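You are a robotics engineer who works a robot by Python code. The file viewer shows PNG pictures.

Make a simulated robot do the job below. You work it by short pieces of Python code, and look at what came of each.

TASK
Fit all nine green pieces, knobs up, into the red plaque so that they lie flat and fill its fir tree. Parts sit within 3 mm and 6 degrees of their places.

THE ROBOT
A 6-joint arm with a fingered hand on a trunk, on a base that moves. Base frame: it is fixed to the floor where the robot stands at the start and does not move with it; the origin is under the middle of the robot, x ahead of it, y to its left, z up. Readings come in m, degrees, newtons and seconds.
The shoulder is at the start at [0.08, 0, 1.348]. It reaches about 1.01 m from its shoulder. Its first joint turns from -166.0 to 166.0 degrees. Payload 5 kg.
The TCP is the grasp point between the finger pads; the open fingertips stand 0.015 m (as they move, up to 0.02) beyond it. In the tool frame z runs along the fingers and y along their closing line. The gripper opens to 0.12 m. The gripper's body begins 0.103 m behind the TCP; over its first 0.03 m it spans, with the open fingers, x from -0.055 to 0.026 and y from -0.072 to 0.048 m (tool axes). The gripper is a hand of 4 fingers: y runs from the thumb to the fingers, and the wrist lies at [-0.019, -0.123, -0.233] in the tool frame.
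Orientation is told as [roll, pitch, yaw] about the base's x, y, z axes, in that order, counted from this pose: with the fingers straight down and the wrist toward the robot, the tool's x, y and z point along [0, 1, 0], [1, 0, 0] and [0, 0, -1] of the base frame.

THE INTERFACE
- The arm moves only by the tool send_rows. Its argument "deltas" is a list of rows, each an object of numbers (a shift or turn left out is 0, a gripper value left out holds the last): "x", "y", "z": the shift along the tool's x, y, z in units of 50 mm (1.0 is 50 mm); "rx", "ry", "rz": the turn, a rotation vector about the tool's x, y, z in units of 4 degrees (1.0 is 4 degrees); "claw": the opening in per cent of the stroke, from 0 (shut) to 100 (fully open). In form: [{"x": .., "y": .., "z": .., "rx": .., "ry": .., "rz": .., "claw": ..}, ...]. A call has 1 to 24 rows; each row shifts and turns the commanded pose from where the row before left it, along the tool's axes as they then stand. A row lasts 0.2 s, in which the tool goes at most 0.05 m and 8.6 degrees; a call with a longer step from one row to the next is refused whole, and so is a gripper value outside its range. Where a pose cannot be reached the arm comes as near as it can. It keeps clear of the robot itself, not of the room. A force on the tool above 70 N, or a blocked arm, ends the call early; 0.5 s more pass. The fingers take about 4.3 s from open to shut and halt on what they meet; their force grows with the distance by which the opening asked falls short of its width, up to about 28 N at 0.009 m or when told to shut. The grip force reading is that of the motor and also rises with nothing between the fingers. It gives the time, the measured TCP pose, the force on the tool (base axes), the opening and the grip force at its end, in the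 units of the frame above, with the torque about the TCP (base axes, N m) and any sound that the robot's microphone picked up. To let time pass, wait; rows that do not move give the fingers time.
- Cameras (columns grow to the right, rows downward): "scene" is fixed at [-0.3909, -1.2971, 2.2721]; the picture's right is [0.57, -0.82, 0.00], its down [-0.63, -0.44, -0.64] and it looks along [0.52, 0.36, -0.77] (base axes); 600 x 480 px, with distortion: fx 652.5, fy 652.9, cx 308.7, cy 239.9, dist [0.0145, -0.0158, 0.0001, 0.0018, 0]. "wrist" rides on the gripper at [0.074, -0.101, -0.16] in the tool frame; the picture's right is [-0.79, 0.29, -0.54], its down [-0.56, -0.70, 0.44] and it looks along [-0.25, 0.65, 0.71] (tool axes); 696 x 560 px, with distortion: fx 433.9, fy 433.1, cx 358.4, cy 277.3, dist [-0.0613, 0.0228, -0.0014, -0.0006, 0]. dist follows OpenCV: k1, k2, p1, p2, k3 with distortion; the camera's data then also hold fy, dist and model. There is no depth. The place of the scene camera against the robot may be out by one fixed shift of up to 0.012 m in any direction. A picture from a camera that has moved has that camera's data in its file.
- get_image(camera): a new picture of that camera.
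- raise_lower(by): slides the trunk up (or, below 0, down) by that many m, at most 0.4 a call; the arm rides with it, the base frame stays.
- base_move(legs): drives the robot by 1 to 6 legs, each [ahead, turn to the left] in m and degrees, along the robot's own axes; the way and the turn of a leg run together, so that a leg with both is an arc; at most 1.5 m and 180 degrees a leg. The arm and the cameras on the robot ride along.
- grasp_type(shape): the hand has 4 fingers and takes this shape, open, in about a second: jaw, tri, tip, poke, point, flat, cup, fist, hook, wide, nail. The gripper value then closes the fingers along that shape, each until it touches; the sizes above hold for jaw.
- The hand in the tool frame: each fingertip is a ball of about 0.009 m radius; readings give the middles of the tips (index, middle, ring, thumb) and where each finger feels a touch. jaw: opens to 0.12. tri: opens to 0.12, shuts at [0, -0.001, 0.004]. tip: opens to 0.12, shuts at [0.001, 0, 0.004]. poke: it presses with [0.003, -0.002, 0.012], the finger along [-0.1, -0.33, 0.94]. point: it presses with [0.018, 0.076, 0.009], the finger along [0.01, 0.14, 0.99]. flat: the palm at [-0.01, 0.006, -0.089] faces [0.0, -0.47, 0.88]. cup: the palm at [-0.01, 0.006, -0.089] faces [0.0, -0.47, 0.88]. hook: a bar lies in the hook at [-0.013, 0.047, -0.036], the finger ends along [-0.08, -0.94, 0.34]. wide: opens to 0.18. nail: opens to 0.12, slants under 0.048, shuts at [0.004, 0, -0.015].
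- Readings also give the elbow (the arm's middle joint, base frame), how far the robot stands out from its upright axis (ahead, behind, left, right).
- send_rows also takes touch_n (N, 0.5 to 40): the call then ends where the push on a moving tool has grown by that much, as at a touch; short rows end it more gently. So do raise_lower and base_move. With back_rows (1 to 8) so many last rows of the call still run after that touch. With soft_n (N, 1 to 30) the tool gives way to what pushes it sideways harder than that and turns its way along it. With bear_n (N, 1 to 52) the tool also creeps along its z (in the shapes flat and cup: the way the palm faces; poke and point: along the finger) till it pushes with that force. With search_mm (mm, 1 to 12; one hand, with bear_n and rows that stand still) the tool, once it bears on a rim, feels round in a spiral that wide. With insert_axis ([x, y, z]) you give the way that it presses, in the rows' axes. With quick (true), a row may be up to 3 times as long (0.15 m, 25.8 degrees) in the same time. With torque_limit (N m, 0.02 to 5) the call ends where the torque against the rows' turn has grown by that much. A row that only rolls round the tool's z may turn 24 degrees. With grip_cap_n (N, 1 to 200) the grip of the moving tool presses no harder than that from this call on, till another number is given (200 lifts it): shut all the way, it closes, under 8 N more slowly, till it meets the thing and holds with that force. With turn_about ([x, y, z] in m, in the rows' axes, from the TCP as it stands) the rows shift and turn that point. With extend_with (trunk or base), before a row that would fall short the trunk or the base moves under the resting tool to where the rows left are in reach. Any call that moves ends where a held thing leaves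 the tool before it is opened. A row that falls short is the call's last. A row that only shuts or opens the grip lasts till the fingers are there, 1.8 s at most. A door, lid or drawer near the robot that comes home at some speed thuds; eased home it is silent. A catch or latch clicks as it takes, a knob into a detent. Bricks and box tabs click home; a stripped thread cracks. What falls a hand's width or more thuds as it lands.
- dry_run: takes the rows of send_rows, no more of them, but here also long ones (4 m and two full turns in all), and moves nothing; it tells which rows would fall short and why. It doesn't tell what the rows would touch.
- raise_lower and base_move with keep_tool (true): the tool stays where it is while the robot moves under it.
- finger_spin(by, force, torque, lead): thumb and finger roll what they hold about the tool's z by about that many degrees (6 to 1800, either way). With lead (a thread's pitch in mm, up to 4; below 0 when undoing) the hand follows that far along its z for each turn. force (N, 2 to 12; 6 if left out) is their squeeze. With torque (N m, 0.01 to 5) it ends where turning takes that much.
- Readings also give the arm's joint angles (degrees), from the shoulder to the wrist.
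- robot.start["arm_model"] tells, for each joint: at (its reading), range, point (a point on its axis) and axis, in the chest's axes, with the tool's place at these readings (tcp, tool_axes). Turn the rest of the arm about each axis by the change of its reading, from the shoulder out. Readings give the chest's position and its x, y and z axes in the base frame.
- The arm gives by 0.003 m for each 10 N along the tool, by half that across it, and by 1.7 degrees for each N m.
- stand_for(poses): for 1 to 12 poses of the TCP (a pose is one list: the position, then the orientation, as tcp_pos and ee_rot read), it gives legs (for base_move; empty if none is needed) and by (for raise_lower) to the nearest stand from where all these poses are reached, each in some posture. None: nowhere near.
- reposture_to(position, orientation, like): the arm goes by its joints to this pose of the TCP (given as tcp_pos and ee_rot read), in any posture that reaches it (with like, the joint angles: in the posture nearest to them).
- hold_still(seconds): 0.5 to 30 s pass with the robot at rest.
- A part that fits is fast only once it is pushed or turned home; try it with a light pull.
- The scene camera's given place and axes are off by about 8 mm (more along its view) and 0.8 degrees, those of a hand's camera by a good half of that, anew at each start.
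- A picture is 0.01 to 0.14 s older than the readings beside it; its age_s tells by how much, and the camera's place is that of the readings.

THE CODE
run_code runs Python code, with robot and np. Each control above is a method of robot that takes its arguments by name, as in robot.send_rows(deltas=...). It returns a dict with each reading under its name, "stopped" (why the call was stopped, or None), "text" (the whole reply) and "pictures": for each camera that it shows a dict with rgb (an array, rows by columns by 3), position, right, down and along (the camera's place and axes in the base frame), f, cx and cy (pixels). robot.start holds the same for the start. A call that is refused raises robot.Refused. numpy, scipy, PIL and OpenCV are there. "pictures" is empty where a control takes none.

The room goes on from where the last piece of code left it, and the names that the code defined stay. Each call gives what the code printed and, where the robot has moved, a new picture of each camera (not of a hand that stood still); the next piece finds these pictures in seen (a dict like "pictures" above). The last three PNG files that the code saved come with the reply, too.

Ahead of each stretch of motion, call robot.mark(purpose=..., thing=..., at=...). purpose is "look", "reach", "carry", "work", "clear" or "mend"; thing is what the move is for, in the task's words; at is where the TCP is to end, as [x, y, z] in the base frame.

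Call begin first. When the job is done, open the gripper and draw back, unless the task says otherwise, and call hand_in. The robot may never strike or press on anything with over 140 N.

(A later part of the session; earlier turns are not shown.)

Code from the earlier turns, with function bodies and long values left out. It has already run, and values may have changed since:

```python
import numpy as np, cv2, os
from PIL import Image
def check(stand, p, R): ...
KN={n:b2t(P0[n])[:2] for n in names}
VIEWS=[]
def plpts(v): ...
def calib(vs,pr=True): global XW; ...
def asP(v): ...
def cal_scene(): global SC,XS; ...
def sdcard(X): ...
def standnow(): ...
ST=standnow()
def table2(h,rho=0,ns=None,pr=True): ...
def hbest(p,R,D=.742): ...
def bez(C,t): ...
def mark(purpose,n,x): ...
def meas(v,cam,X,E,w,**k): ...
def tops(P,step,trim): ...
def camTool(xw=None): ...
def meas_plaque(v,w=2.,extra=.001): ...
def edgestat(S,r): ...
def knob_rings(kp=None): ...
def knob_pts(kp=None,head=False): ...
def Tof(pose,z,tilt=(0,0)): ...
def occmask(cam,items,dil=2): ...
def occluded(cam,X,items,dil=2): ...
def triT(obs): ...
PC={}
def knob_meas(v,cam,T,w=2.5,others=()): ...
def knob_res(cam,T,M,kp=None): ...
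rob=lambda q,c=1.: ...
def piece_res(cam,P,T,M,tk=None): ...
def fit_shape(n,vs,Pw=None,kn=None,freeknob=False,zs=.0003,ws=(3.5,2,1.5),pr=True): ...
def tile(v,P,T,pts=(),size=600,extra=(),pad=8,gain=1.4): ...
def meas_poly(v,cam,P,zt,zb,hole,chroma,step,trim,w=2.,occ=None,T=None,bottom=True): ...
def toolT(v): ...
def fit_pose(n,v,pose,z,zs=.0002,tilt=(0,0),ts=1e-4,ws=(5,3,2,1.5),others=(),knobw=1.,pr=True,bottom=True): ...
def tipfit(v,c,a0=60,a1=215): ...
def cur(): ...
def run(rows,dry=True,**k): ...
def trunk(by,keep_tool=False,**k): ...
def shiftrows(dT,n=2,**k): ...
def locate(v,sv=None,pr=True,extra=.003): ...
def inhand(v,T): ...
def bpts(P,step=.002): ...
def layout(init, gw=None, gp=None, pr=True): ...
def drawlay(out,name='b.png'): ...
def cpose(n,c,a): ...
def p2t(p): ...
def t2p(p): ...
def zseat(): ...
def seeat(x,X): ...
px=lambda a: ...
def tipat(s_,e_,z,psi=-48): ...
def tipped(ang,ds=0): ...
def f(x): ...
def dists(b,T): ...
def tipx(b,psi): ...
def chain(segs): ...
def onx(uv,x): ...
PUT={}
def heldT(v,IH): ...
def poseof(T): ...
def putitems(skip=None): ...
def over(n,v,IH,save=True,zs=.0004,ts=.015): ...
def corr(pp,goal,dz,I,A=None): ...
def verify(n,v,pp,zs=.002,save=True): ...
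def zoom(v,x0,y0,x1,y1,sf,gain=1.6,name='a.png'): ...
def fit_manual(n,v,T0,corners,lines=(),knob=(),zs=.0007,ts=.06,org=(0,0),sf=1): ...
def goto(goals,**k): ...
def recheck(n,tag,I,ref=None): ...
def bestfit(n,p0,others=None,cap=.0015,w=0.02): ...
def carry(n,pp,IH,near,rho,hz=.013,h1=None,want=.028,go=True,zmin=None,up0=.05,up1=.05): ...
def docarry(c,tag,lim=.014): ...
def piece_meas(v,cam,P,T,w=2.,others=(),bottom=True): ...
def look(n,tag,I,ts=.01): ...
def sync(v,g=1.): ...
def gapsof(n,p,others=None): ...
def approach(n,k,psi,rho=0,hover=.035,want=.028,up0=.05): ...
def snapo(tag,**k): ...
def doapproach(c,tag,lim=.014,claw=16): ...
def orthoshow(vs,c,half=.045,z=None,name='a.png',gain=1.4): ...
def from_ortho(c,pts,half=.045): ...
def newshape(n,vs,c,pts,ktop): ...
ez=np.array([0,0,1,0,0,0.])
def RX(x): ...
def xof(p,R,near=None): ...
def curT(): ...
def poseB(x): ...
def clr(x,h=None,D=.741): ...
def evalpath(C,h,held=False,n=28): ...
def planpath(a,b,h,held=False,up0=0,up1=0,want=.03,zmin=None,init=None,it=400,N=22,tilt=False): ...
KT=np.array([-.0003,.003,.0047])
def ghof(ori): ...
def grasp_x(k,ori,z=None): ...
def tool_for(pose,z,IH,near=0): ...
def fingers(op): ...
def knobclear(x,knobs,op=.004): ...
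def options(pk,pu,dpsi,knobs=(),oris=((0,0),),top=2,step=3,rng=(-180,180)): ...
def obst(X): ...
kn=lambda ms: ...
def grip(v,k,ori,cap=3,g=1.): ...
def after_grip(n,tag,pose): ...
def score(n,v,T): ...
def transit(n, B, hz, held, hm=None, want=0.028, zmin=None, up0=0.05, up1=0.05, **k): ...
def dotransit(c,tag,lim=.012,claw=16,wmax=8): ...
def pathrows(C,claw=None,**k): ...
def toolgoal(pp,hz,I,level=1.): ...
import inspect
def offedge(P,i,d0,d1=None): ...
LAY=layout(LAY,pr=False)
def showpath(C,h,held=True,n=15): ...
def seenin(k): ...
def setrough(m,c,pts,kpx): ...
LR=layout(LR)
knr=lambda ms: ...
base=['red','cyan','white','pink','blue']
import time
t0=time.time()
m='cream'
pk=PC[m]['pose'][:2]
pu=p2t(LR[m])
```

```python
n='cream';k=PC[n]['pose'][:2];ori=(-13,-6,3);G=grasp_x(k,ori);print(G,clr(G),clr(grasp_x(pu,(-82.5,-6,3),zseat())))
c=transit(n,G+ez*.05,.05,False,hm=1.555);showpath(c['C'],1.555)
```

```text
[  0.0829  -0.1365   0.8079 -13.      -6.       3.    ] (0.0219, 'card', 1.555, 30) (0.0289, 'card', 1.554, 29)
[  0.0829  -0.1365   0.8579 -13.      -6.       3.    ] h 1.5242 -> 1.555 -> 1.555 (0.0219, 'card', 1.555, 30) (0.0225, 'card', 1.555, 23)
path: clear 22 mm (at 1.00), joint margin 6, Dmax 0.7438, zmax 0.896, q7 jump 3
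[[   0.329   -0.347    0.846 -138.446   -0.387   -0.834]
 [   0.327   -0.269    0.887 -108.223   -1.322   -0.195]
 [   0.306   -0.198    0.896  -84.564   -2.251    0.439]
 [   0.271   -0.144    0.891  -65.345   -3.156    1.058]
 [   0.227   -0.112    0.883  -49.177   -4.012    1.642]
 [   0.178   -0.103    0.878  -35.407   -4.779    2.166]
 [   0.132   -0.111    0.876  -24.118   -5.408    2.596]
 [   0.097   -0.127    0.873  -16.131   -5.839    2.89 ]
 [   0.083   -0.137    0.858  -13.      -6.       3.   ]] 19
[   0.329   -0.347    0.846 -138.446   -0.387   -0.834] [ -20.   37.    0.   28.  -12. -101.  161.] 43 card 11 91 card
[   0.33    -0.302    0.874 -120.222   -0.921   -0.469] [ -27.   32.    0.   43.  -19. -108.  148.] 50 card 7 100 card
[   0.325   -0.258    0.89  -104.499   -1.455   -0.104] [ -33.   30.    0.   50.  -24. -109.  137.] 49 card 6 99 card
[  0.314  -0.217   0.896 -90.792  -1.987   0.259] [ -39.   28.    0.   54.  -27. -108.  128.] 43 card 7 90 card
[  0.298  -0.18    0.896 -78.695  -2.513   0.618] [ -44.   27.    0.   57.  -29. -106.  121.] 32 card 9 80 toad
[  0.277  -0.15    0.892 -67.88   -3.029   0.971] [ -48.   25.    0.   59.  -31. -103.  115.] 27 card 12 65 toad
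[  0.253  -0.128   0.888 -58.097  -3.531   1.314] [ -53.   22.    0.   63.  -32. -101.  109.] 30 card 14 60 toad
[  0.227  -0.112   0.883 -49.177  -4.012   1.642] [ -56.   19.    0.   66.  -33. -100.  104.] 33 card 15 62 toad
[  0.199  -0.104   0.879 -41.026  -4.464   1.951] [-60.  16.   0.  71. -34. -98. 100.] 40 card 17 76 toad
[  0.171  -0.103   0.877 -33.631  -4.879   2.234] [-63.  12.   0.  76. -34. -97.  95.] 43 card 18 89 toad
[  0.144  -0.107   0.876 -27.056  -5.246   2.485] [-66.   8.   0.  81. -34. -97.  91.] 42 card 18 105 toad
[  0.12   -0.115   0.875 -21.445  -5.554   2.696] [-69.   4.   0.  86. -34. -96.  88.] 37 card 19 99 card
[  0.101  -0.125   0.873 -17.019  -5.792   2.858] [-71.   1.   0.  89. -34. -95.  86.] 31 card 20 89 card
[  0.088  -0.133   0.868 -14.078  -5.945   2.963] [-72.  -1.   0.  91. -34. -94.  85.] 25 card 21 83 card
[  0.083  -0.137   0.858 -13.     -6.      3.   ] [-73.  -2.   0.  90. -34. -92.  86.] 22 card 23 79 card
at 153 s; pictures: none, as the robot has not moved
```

```python
vs=dotransit(c,'cr');VL=list(VIEWS.values()) if isinstance(VIEWS,dict) else VIEWS;VD={v['tag']:v for v in VL}
Image.fromarray(verify('blue',VD['cr_0'],PUT['blue'])).save('b.png')
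orthoshow(vs,k)
```

```text
t 154.5 stop None T [ 0.3295 -0.3463  0.8452] [  -0.1   -0.6 -138.2] F [-0.2, 0.6, -0.9] w 0.0168 g 0.1 q [-19.8, 37.8, 0.0, 26.9, -12.3, -100.2, 161.4] chest 1.5562
   meas-cmd mm [ 0.4  0.6 -1.2]
cr_0 xv [ 0.06 -0.01 -0.07] [-0.16  1.24  0.42] sd [0.08 0.1  0.13] n 88 2 med 0.14 vis-cmd [ 1.8  1.4 -0.8]
t 158.6 stop None T [ 0.0837 -0.1344  0.854 ] [ -6.    2.5 -13.3] F [-0.3, 0.8, -0.2] w 0.0201 g 0.2 q [-73.3, -1.7, 0.0, 89.3, -34.7, -91.7, 86.3] chest 1.5562
   meas-cmd mm [ 0.8  2.1 -3.9]
cr_1 xv [-0.02  0.   -0.05] [-0.26 -0.27 -0.13] sd [0.52 0.39 0.43] n 86 3 med 0.18 vis-cmd [-0.3  0.9 -2.4]
[[0.0126, 0.0192, 0.0049], [-0.0112, 0.0189, 0.0039], [-0.0334, -0.0072, -0.0662], [0.0001, -0.0205, 0.0028]] None
cr_0 xv [ 0.06 -0.01 -0.07] [-0.16  1.24  0.42] sd [0.08 0.1  0.13] n 88 2 med 0.14 vis-cmd [ 247.9 -209.   -12.3]
blue uv [ 0.3271 -0.3475] yaw -69.54 z 0.7992 tilt [-0.  0.] sd [0.07 0.07 0.13 0.1  0.01 0.01] [(0, 0, 27, 0.07), (1, 0, 7, 0.36), (2, 0, 19, 0.16), (3, 0, 27, 0.05)]
blue sits at [-52.624  -42.6795] yaw -69.81 {'T5': -0.05, 'T6': 0.67} vs nominal [-1. -1.] 0.2
at 159 s; pictures: scene, wrist, b.png, a.png
```

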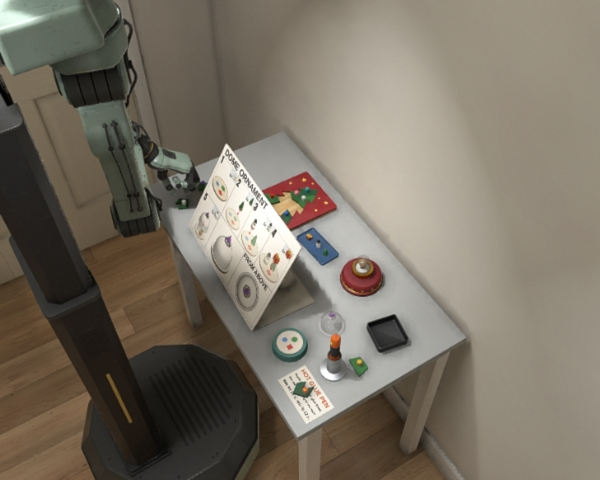

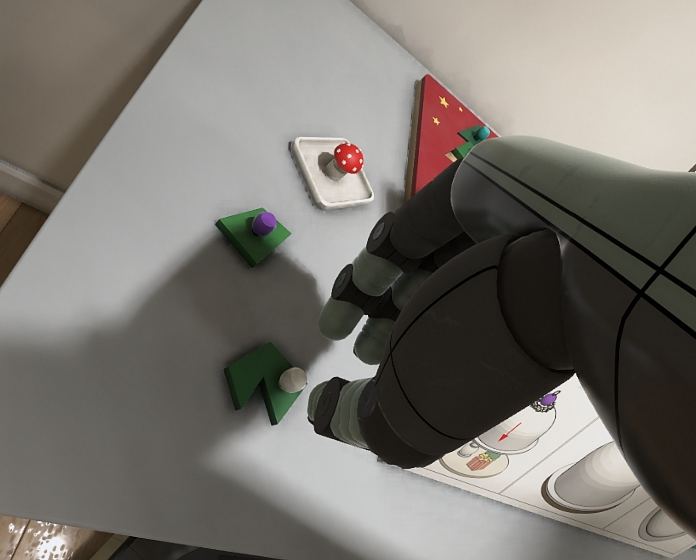

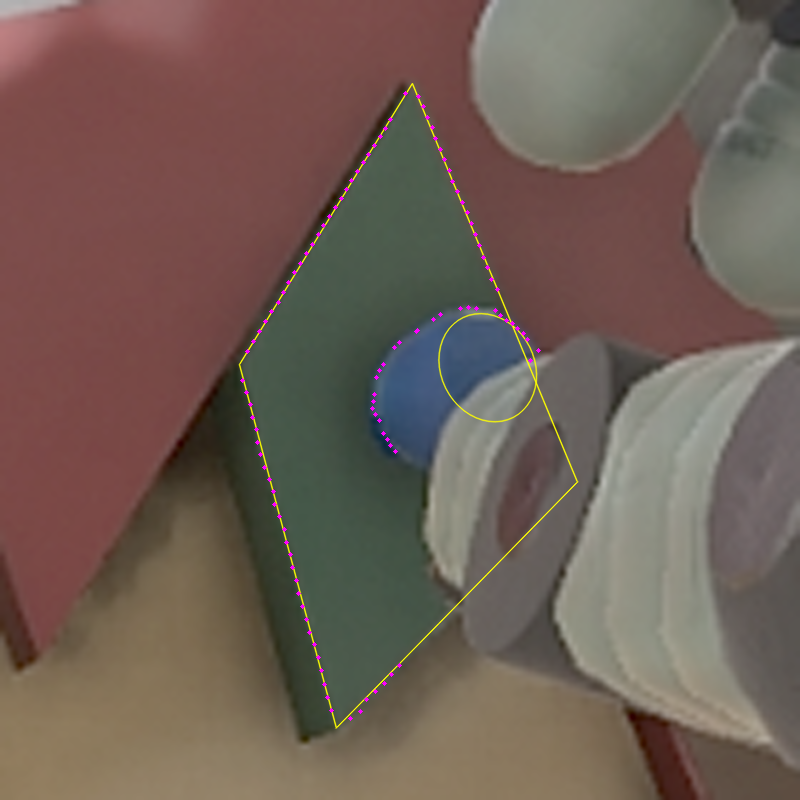

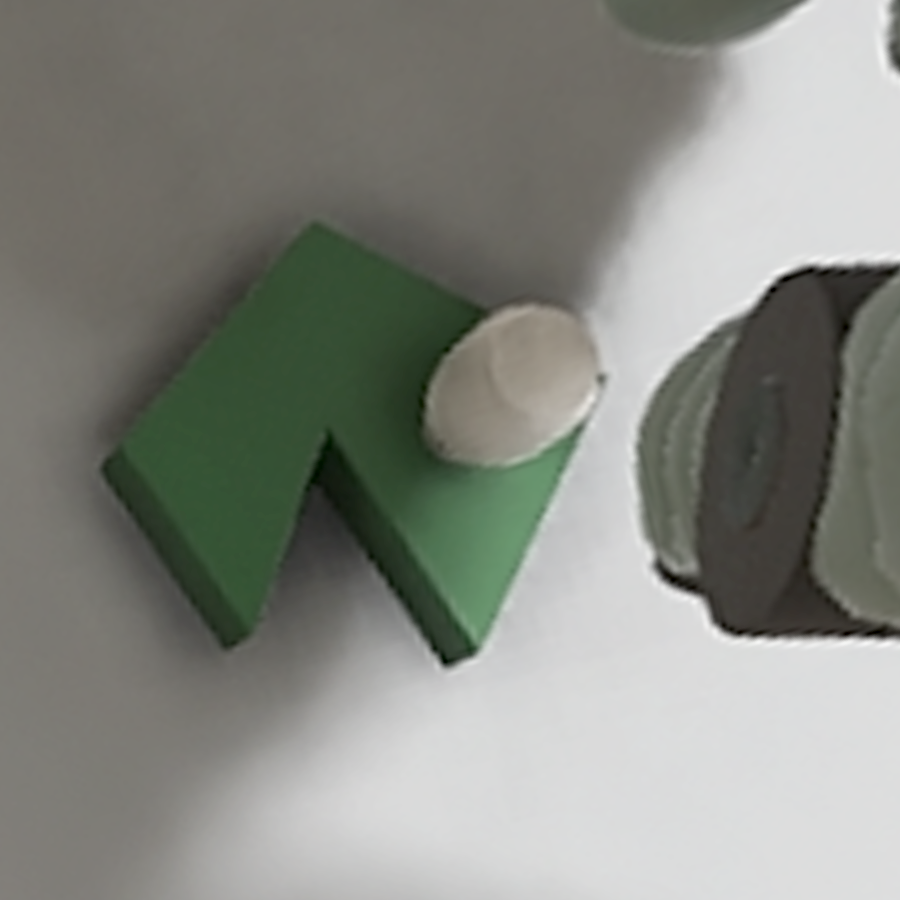

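```python
kc=k.copy();im=newshape(n,vs,kc,[(317,220),(122,449),(253,634),(331,429),(479,653),(606,378)],(546,363));PC[n].pop('sd',None);PC[n].pop('rough',None);Image.fromarray(im).save('c.png')
LAY=layout(dict(LAY,cream=LR['cream']));print(LAY['cream'])
kp_=PC['purple']['pose'][:2].copy();orthoshow(vs,kp_);Vcr=vs[0]
```

```text
cream knob [ 0.0877 -0.1387] z 0.7898 tk 0.0075  area 1086 <103> 29.5 <104> 23.5 <55> 21.8 <305> 26.9 <60> 30.6 <93> 33.5 off [[0.0, 0.0]]
gap wall 0.93 piece 0.84
cyan2-white3 0.8 0.8; cyan1-pink1 0.8 0.9; cyan0-T8 1.1 1.0; cyan3-T10 1.0 1.0; cyan4-T9 0.9 1.0; white4-pink0 0.8 0.9; white0-T1 0.9 0.9; white1-T0 1.0 0.7; white2-T10 0.9 0.9; red2-cream4 0.9 1.1; red0-T4 1.0 1.0; red3-T5 0.9 1.0; pink3-cream0 0.7 0.9; pink2-T7 1.0 0.9; blue2-T4 0.9 0.9; blue3-T3 0.9 1.0; cream1-T7 0.9 0.9; cream2-T6 0.8 0.7; cream3-T5 0.9 0.9
[-0.0248  0.0283 -1.2316]
at 159 s; pictures: c.png, b.png, a.png
```

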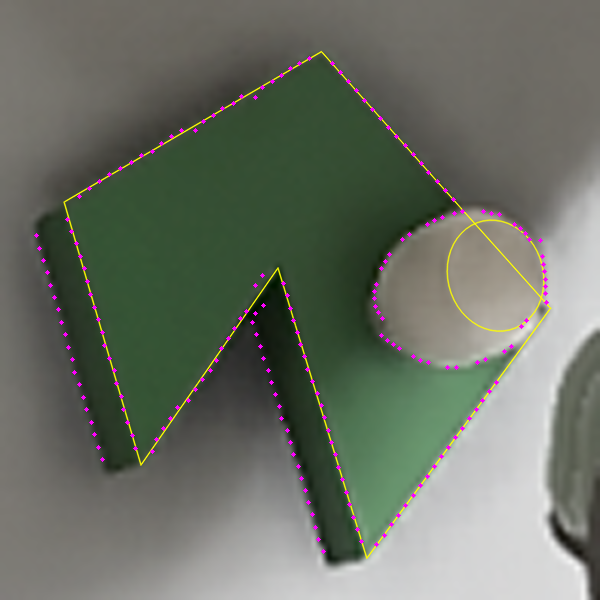

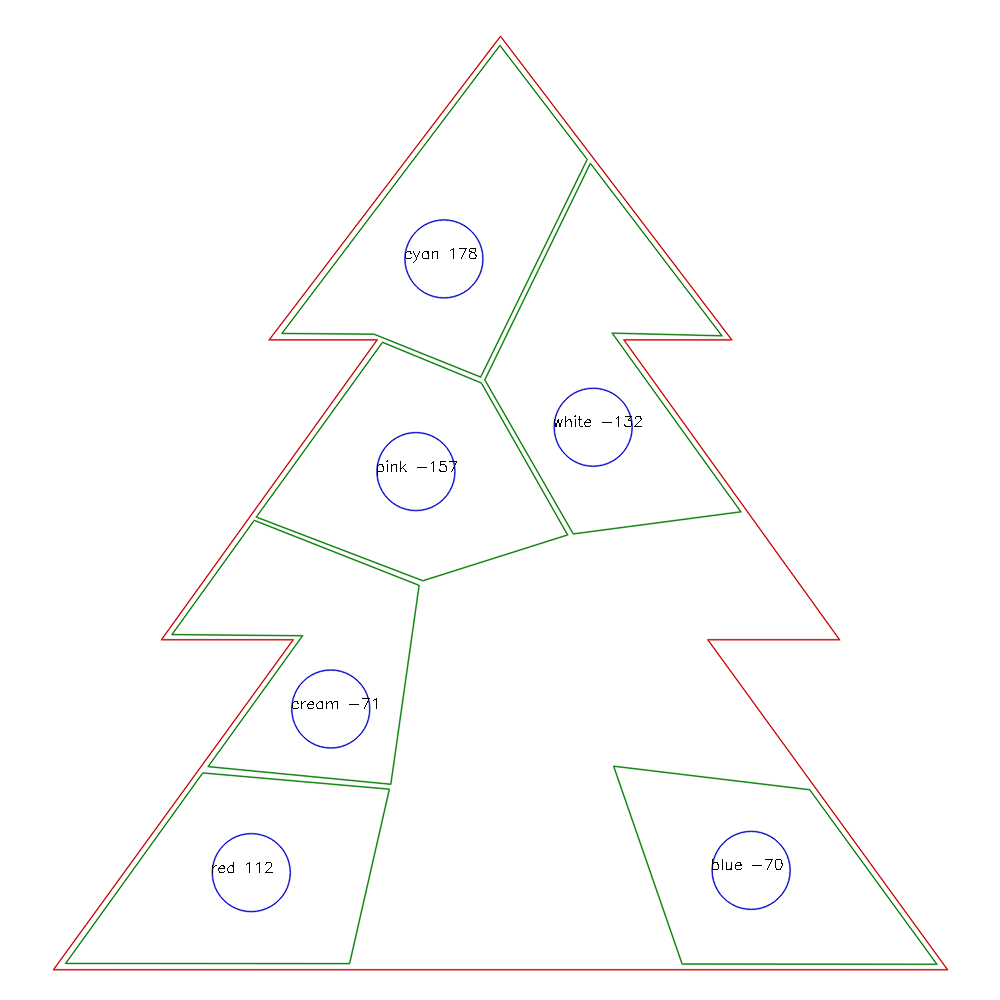

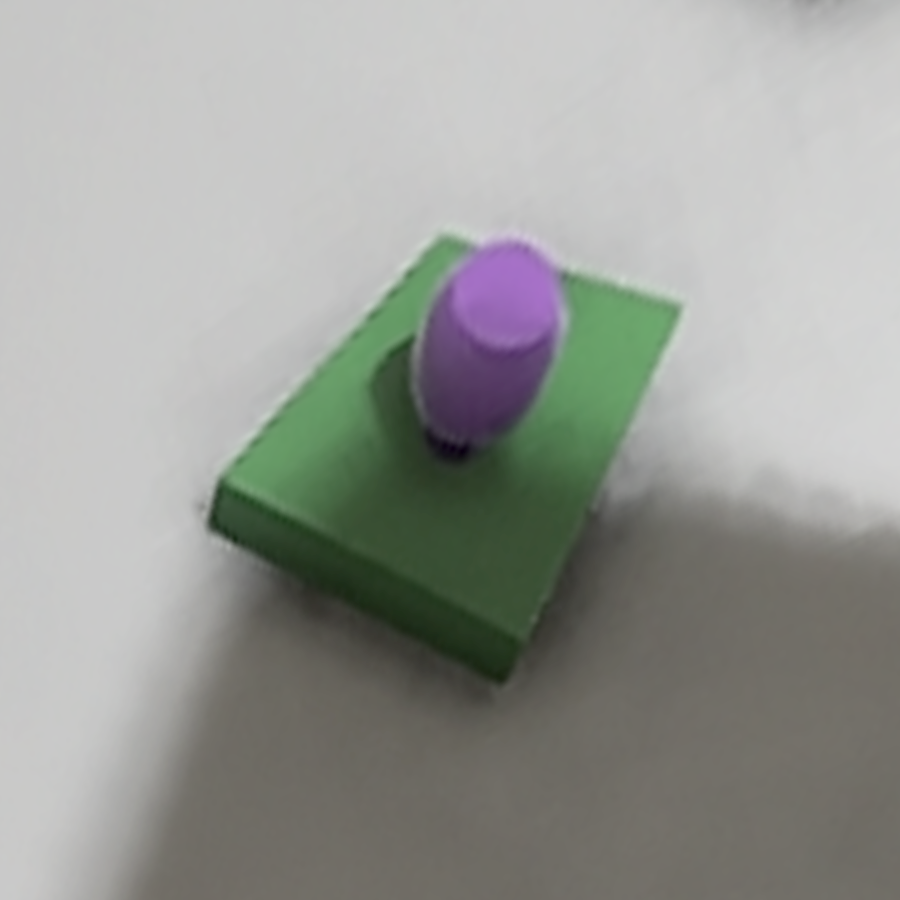

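```python
im=newshape('purple',vs,kp_,[(441,231),(220,478),(522,640),(686,305)],(506,296));PC['purple'].pop('sd',None);PC['purple'].pop('rough',None);Image.fromarray(im).save('c.png')
LAY=layout(dict(LAY,purple=LR['purple']));print(LAY['purple'])
k=PC[n]['pose'][:2];grip(vs[-1],k,ori,g=.85);v,IH=after_grip(n,'cr_g',PC[n]['pose'])
```

```text
purple knob [ 0.1734 -0.0954] z 0.7897 tk 0.0075  area 1029 <116> 33.2 <75> 35.1 <87> 37.2 <81> 25.4 off [[0.0, 0.0]]
gap wall 0.93 piece 0.83
cyan2-white3 0.8 0.8; cyan1-pink1 0.8 0.9; cyan0-T8 1.1 1.0; cyan3-T10 1.0 1.0; cyan4-T9 0.9 1.0; white4-pink0 0.8 0.9; white0-T1 0.9 0.9; white1-T0 1.0 0.7; white2-T10 0.9 0.9; red2-cream4 0.9 1.1; red0-T4 1.0 1.0; red3-T5 0.9 1.0; pink3-cream0 0.7 0.9; pink4-purple3 0.9 0.8; pink2-T7 0.9 0.9; blue2-T4 0.9 0.9; blue3-T3 0.9 1.0; cream5-purple0 0.8 0.9; cream1-T7 0.9 0.9; cream2-T6 0.8 0.7; cream3-T5 0.9 0.9
[-0.0195  0.0006  0.5997]
clear 0.021210823842874302 D 0.6250493748045483 jm 23.13176729093503 move [ 0.0025 -0.0015 -0.0479  0.0836  0.054   0.395 ]
t 161.6 stop None T [ 0.087  -0.1363  0.8076] [ -5.9   3.  -13.3] F [-0.8, -0.1, -0.1] w 0.0058 g 3.3 q [-72.3, -0.2, 0.0, 79.6, -34.4, -84.3, 90.3] chest 1.5579
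   meas-cmd mm [ 1.8  1.  -0.3]
[[0.0114, 0.0103, 0.0049], [-0.011, 0.0089, 0.0037], [-0.0328, -0.0083, -0.0699], [0.0009, -0.0132, 0.003]] [[0.0063, 0.0066, 0.0048], [-0.0048, 0.0046, 0.0046], None, [0.0012, -0.0035, 0.0025]]
cr_g xv [-0.02  0.03  0.03] [-0.18 -0.07 -0.22] sd [0.53 0.39 0.38] n 96 3 med 0.20 vis-cmd [ 0.4 -0.2 -0.1]
cream uv [ 0.0875 -0.1375] yaw -4.83 z 0.7894 tilt [-0.5 -0.1] sd [0.19 0.16 0.26 0.35 0.35 0.5 ] [(0, 0, 24, -0.1), (1, 0, 19, 0.03), (1, 1, 19, -0.11), (2, 0, 18, -0.24), (3, 0, 11, 0.05), (3, 1, 21, 0.01), (5, 0, 1, -0.09)]
in hand [0.0022 0.0028 0.0182]
at 162 s; pictures: scene, wrist, c.png, b.png, a.png
```

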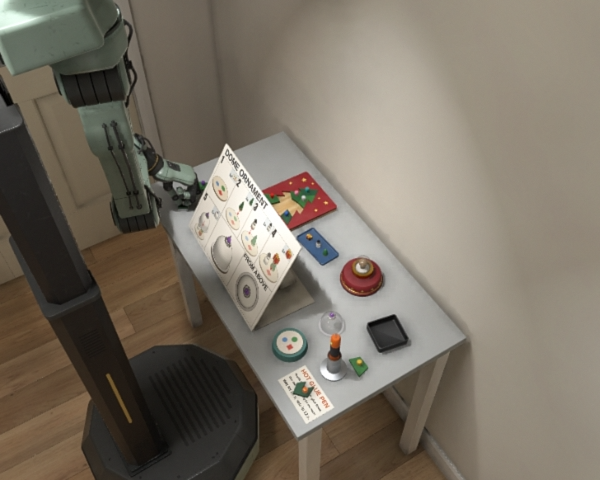

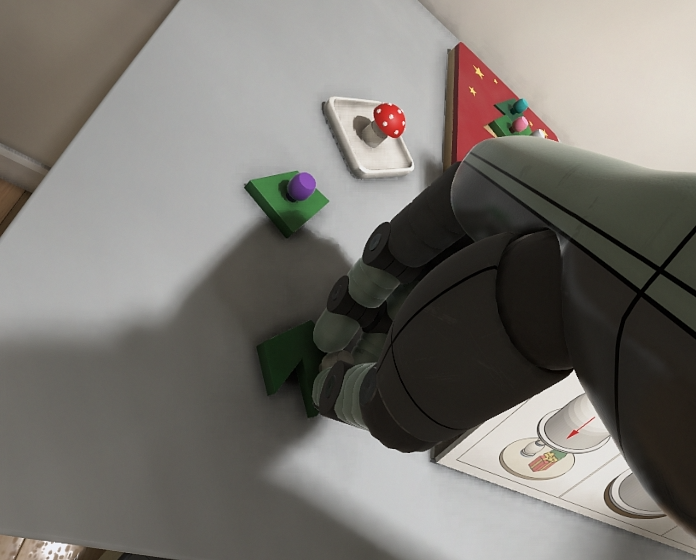

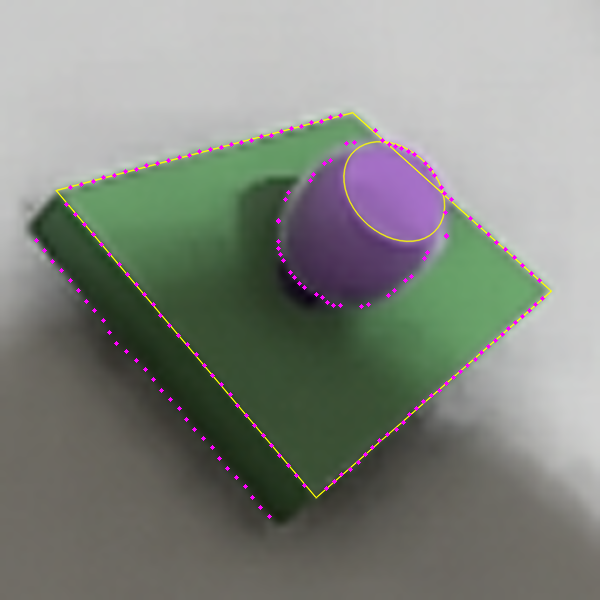

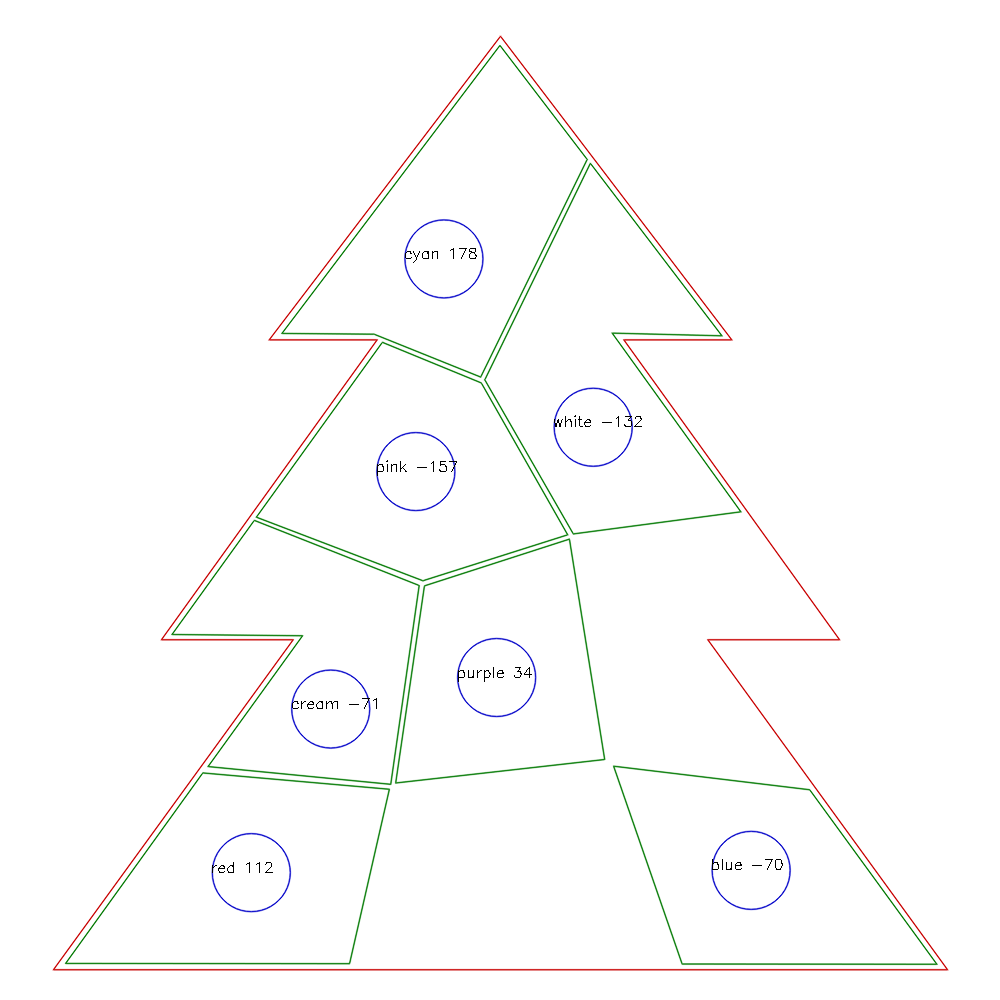

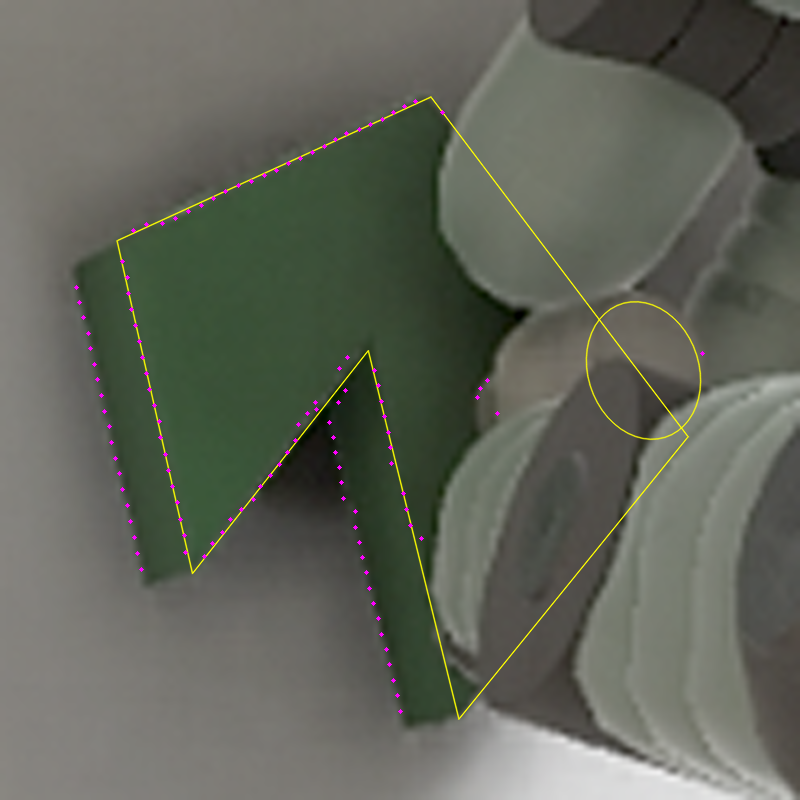

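```python
sync(v,.5);IN=bestfit(n,LAY[n]+[.0005,-.001,0])
c=transit(n,tool_for(p2t(IN),zseat()+.013,IH,-80),.013,True);showpath(c['C'],c['hm'])
```

```text
cream best gap 1.41 shift [ 0.28 -0.3 ] turn 0.4 {'T2': 1.41, 'T3': 1.41, 'T4': 1.44, 'red': 2.87, 'pink': 1.41}
[  0.3546  -0.276    0.8306 -78.045   -5.3311   3.1599] h 1.5579 -> 1.5579 -> 1.552 (0.0163, 'card', 1.552, 28) (0.0208, 'card', 1.552, 25)
path: clear 21 mm (at 0.00), joint margin 6, Dmax 0.7222, zmax 1.036, q7 jump 2
[[  0.085  -0.137   0.808 -13.001  -5.898   2.997]
 [  0.111  -0.123   0.889 -12.834  -5.872   3.005]
 [  0.164  -0.11    0.987 -14.872  -5.806   3.023]
 [  0.22   -0.125   1.035 -21.268  -5.716   3.049]
 [  0.267  -0.165   1.02  -32.247  -5.614   3.078]
 [  0.303  -0.215   0.964 -46.44   -5.513   3.108]
 [  0.329  -0.256   0.903 -61.239  -5.423   3.133]
 [  0.347  -0.275   0.862 -73.13   -5.357   3.152]
 [  0.355  -0.276   0.837 -78.045  -5.331   3.16 ]] 20
[  0.085  -0.137   0.808 -13.001  -5.898   2.997] [-73.  -0.   0.  79. -34. -84.  91.] 21 card 31 77 card
[  0.095  -0.131   0.846 -12.838  -5.889   3.   ] [-71.  -0.   0.  86. -34. -89.  86.] 27 card 26 83 card
[  0.118  -0.12    0.904 -12.917  -5.864   3.007] [-69.   1.   0.  94. -35. -95.  78.] 39 card 20 95 card
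[  0.148  -0.112   0.962 -13.9    -5.828   3.017] [ -65.    5.    0.  100.  -35. -101.   71.] 46 card 14 103 card
[  0.18   -0.111   1.007 -16.211  -5.782   3.03 ] [ -61.    8.    0.  103.  -36. -106.   65.] 45 card 9 103 card
[  0.212  -0.121   1.032 -20.06   -5.73    3.045] [ -57.   11.    0.  103.  -36. -109.   63.] 49 card 6 93 card
[  0.241  -0.139   1.035 -25.459  -5.673   3.062] [ -53.   13.    0.  102.  -37. -109.   64.] 54 card 6 78 card
[  0.267  -0.165   1.02  -32.247  -5.614   3.078] [ -48.   13.    0.   98.  -36. -108.   68.] 57 card 7 70 card
[  0.289  -0.193   0.99  -40.107  -5.556   3.095] [ -44.   13.    0.   93.  -36. -106.   74.] 50 card 9 75 card
[  0.307  -0.221   0.955 -48.591  -5.499   3.112] [ -40.   14.    0.   86.  -35. -103.   82.] 42 card 12 91 card
[  0.322  -0.246   0.919 -57.14   -5.447   3.127] [ -37.   16.    0.   77.  -34. -100.   90.] 40 card 15 107 card
[  0.335  -0.264   0.888 -65.103  -5.401   3.14 ] [-34.  19.   0.  68. -33. -98.  98.] 42 card 17 109 card
[  0.345  -0.273   0.866 -71.759  -5.364   3.15 ] [-32.  22.   0.  59. -31. -95. 105.] 32 card 20 111 card
[  0.352  -0.276   0.851 -76.339  -5.34    3.157] [-31.  26.   0.  51. -30. -93. 110.] 30 card 22 112 card
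[  0.355  -0.276   0.837 -78.045  -5.331   3.16 ] [-31.  28.   0.  44. -30. -90. 114.] 26 card 25 110 card
at 162 s; pictures: none, as the robot has not moved
```

```python
A=curT();B=c['B'].copy();B[3]-=1.5;c['h1']=c['hm'];print(clr(B-ez*.013,h=c['hm']))
M1=A+(B-A)*.2;M1[:3]=[.17,-.09,.92];M2=A+(B-A)*.7;M2[:3]=[.33,-.16,.92]
C=[A,A+ez*.07,M1,M2,B+ez*.07,B];showpath(C,c['hm']);E=evalpath(C,c['hm'],True,70);print(E[:,0].min(),E[:,1].min(),E[:,2].max())
```

```text
(0.0226, 'card', 1.558, 30)
[  0.085  -0.137   0.808 -13.001  -5.898   2.997] [-73.  -0.   0.  79. -34. -84.  91.] 21 card 31 77 card
[  0.09   -0.136   0.831 -13.7    -5.892   2.999] [-72.  -1.   0.  84. -34. -88.  88.] 22 card 27 78 card
[  0.102  -0.132   0.852 -15.832  -5.873   3.004] [-70.   0.   0.  86. -34. -91.  87.] 24 card 24 82 card
[  0.121  -0.129   0.869 -19.376  -5.843   3.013] [-68.   2.   0.  87. -34. -93.  86.] 25 card 22 85 card
[  0.147  -0.13    0.883 -24.214  -5.802   3.024] [-64.   5.   0.  86. -34. -96.  86.] 22 card 19 84 card
[  0.176  -0.134   0.893 -30.147  -5.752   3.039] [-60.   8.   0.  85. -34. -98.  87.] 15 card 17 80 card
[  0.207  -0.142   0.9   -36.911  -5.694   3.056] [-56.  11.   0.  82. -34. -99.  89.] 6 card 16 72 card
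[  0.239  -0.156   0.904 -44.194  -5.632   3.073] [ -52.   14.    0.   78.  -33. -101.   92.] 8 card 14 62 card
[  0.269  -0.173   0.904 -51.644  -5.569   3.092] [ -47.   17.    0.   74.  -33. -101.   95.] 19 card 14 64 card
[  0.296  -0.194   0.901 -58.892  -5.507   3.109] [ -43.   19.    0.   70.  -32. -101.   99.] 32 card 14 77 card
[  0.318  -0.216   0.895 -65.561  -5.45    3.126] [ -39.   22.    0.   65.  -31. -101.  103.] 46 card 14 94 card
[  0.336  -0.238   0.885 -71.284  -5.401   3.14 ] [-36.  24.   0.  60. -31. -99. 106.] 48 card 16 107 card
[  0.347  -0.257   0.871 -75.716  -5.364   3.15 ] [-33.  26.   0.  55. -30. -97. 110.] 41 card 18 114 card
[  0.353  -0.271   0.853 -78.554  -5.34    3.157] [-31.  27.   0.  49. -29. -94. 113.] 34 card 21 114 card
[  0.355  -0.276   0.831 -79.545  -5.331   3.16 ] [-31.  30.   0.  40. -29. -89. 116.] 26 card 26 108 card
0.006090485541142752 13.743430555166988 0.7281363085757321
at 162 s; pictures: none, as the robot has not moved
```

```python
M1[:3]=[.17,-.03,.92];M2[:3]=[.33,-.125,.92];M1[3]=-30;M2[3]=-65
C=[A,A+ez*.07,M1,M2,B+ez*.07,B];E=evalpath(C,c['hm'],True,70);print(E[:,0].min(),E[:,1].min(),E[:,2].max())
c.update(C=C,E=E,B=B);vs=dotransit(c,'crc',lim=.019);pp,z,I=over(n,vs[-1],IH,ts=.04)
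```

```text
0.021036198936598458 13.093948850942088 0.7281363085757321
t 165.1 stop None T [ 0.3553 -0.2758  0.8292] [ -5.6   3.  -79.8] F [-0.6, -0.6, -0.3] w 0.0054 g 2.6 q [-30.6, 30.0, 0.0, 39.6, -29.3, -88.7, 115.7] chest 1.5579
   meas-cmd mm [ 0.7  0.2 -1.4]
[[0.0114, 0.0103, 0.0049], [-0.011, 0.0089, 0.0037], [-0.0332, -0.0072, -0.0718], [0.0009, -0.0132, 0.003]] [[0.0062, 0.0053, 0.0044], [-0.0047, 0.0049, 0.0041], None, [0.0008, -0.0051, 0.0032]]
crc_1 xv [ 0.01 -0.02  0.02] [ 0.09 -0.32  1.04] sd [0.07 0.05 0.08] n 150 6 med 0.12 vis-cmd [-0.5 -0.  -1.8]
cream uv [ 0.355  -0.2777] yaw -69.54 z 0.8104 tilt [ 0.5 -0.1] sd [0.1  0.23 0.29 0.34 0.56 0.54] [(0, 0, 24, 0.03), (1, 0, 19, 0.06), (1, 1, 19, -0.05), (2, 0, 18, 0.05), (3, 0, 13, -0.07), (3, 1, 17, -0.05), (5, 0, 2, -0.17)]
in plaque [-24.4246  26.9972] yaw -69.81 height 11.2 gaps {'T2': 1.56, 'T3': 0.84, 'T4': 1.68, 'red': 2.31, 'pink': 1.79} | slip [ 0.18 -0.11 -0.  ] [ 0.4  0.5 -1.8]
at 165 s; pictures: scene, wrist, a.png
```

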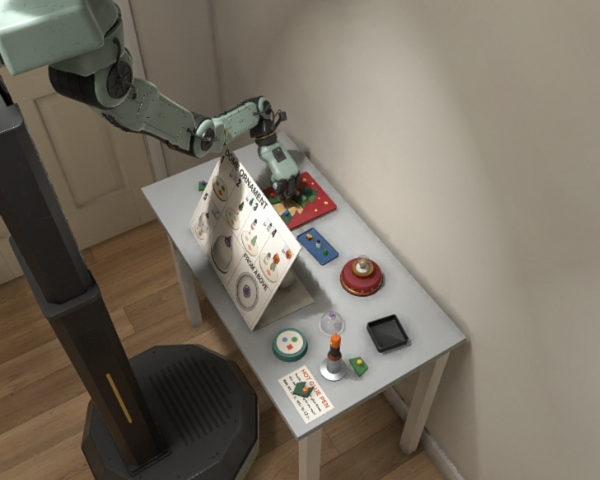

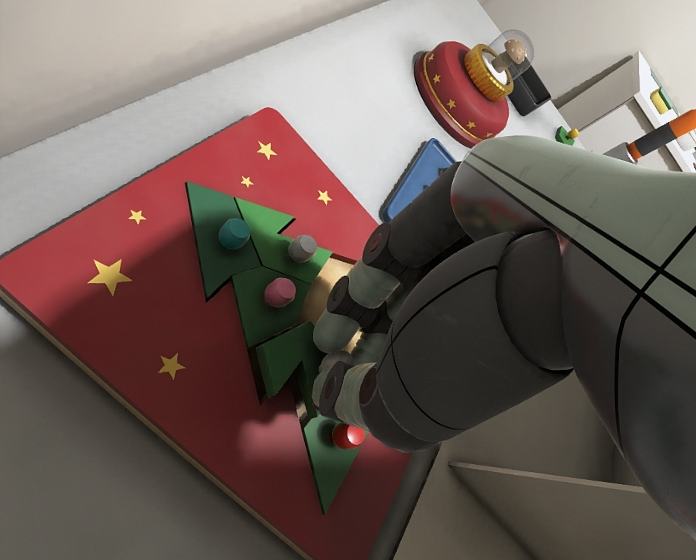

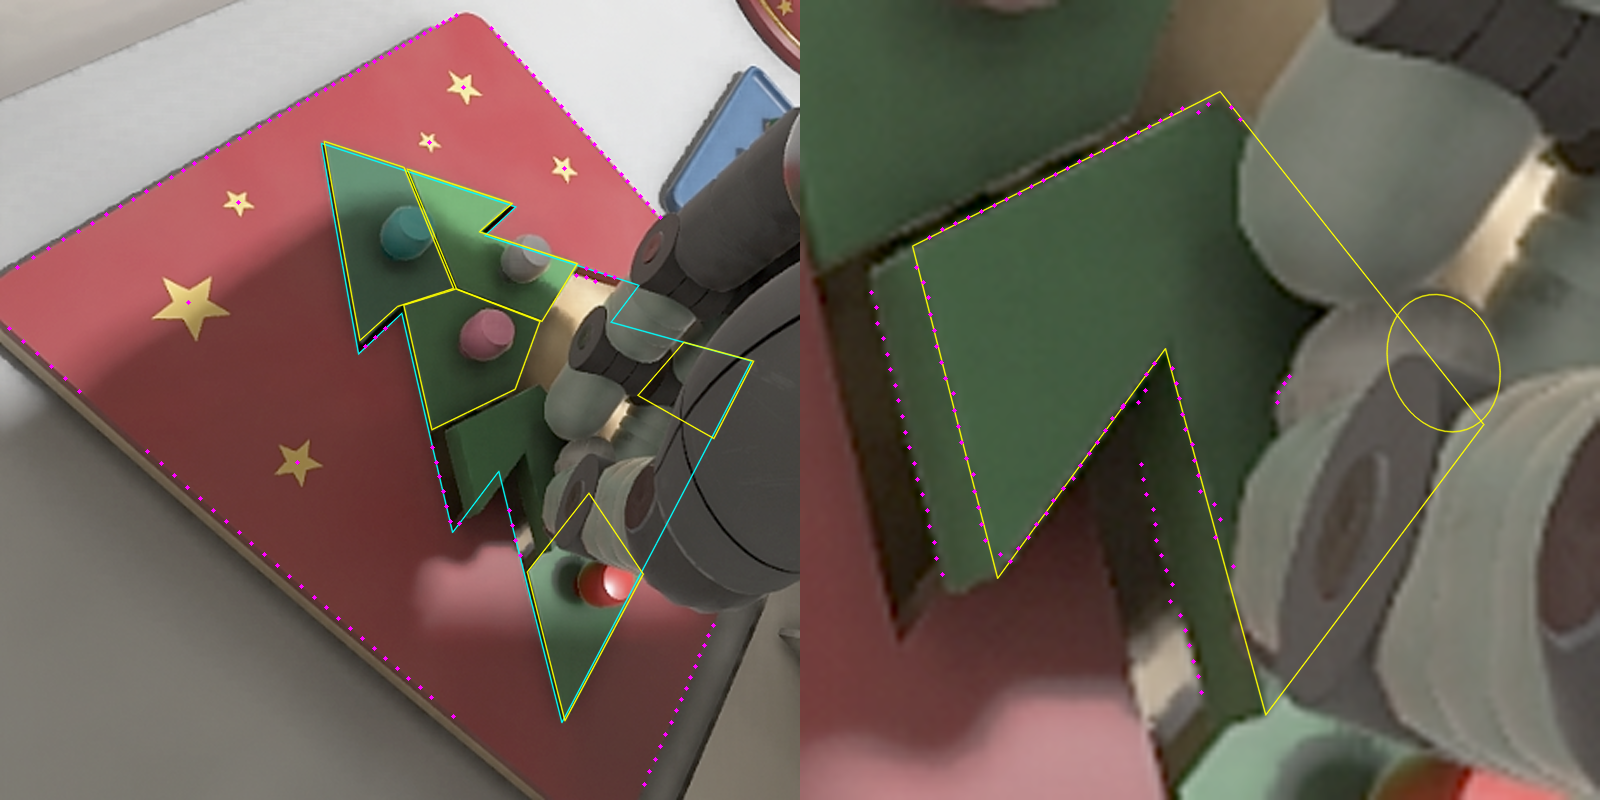

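```python
sync(vs[-1],.8)
goto([(toolgoal(IN,.009,I),.004),(toolgoal(IN,.0012,I),.003)],touch_n=3)
v,pp,z,I=look(n,'cr_in',I,.03)
```

```text
t 166.9 stop None T [ 0.3561 -0.2752  0.82  ] [ -5.6   3.1 -80.2] F [-0.1, 0.0, -0.5] w 0.0054 g 3.8 q [-30.7, 32.0, 0.0, 34.3, -29.2, -86.1, 117.7] chest 1.5579
   meas-cmd mm [1.5 0.7 1.2]
[[0.0062, 0.0054, 0.0052], [-0.0046, 0.005, 0.0048], None, [0.001, -0.0051, 0.0028]]
cr_in xv [ 0.05 -0.01 -0.03] [-0.79  1.02  0.15] sd [0.06 0.05 0.08] n 138 6 med 0.12 vis-cmd [0.1 1.  0.9]
cream uv [ 0.3556 -0.2764] yaw -70.16 z 0.8013 tilt [ 0.9 -0.4] sd [0.09 0.18 0.26 0.19 0.57 0.61] [(0, 0, 24, -0.0), (1, 0, 19, 0.01), (2, 0, 18, -0.0), (3, 0, 13, -0.08), (3, 1, 2, 0.4), (5, 0, 2, -0.26)]
in plaque [-23.8138  28.2203] yaw -70.43 height 2.1 gaps {'T2': 0.4, 'T3': 0.4, 'T4': 0.37, 'red': 3.0, 'pink': 1.59} | slip [ 0.05 -0.13  0.02] [0.5 0.3 0.1]
at 167 s; pictures: scene, wrist, a.png
```

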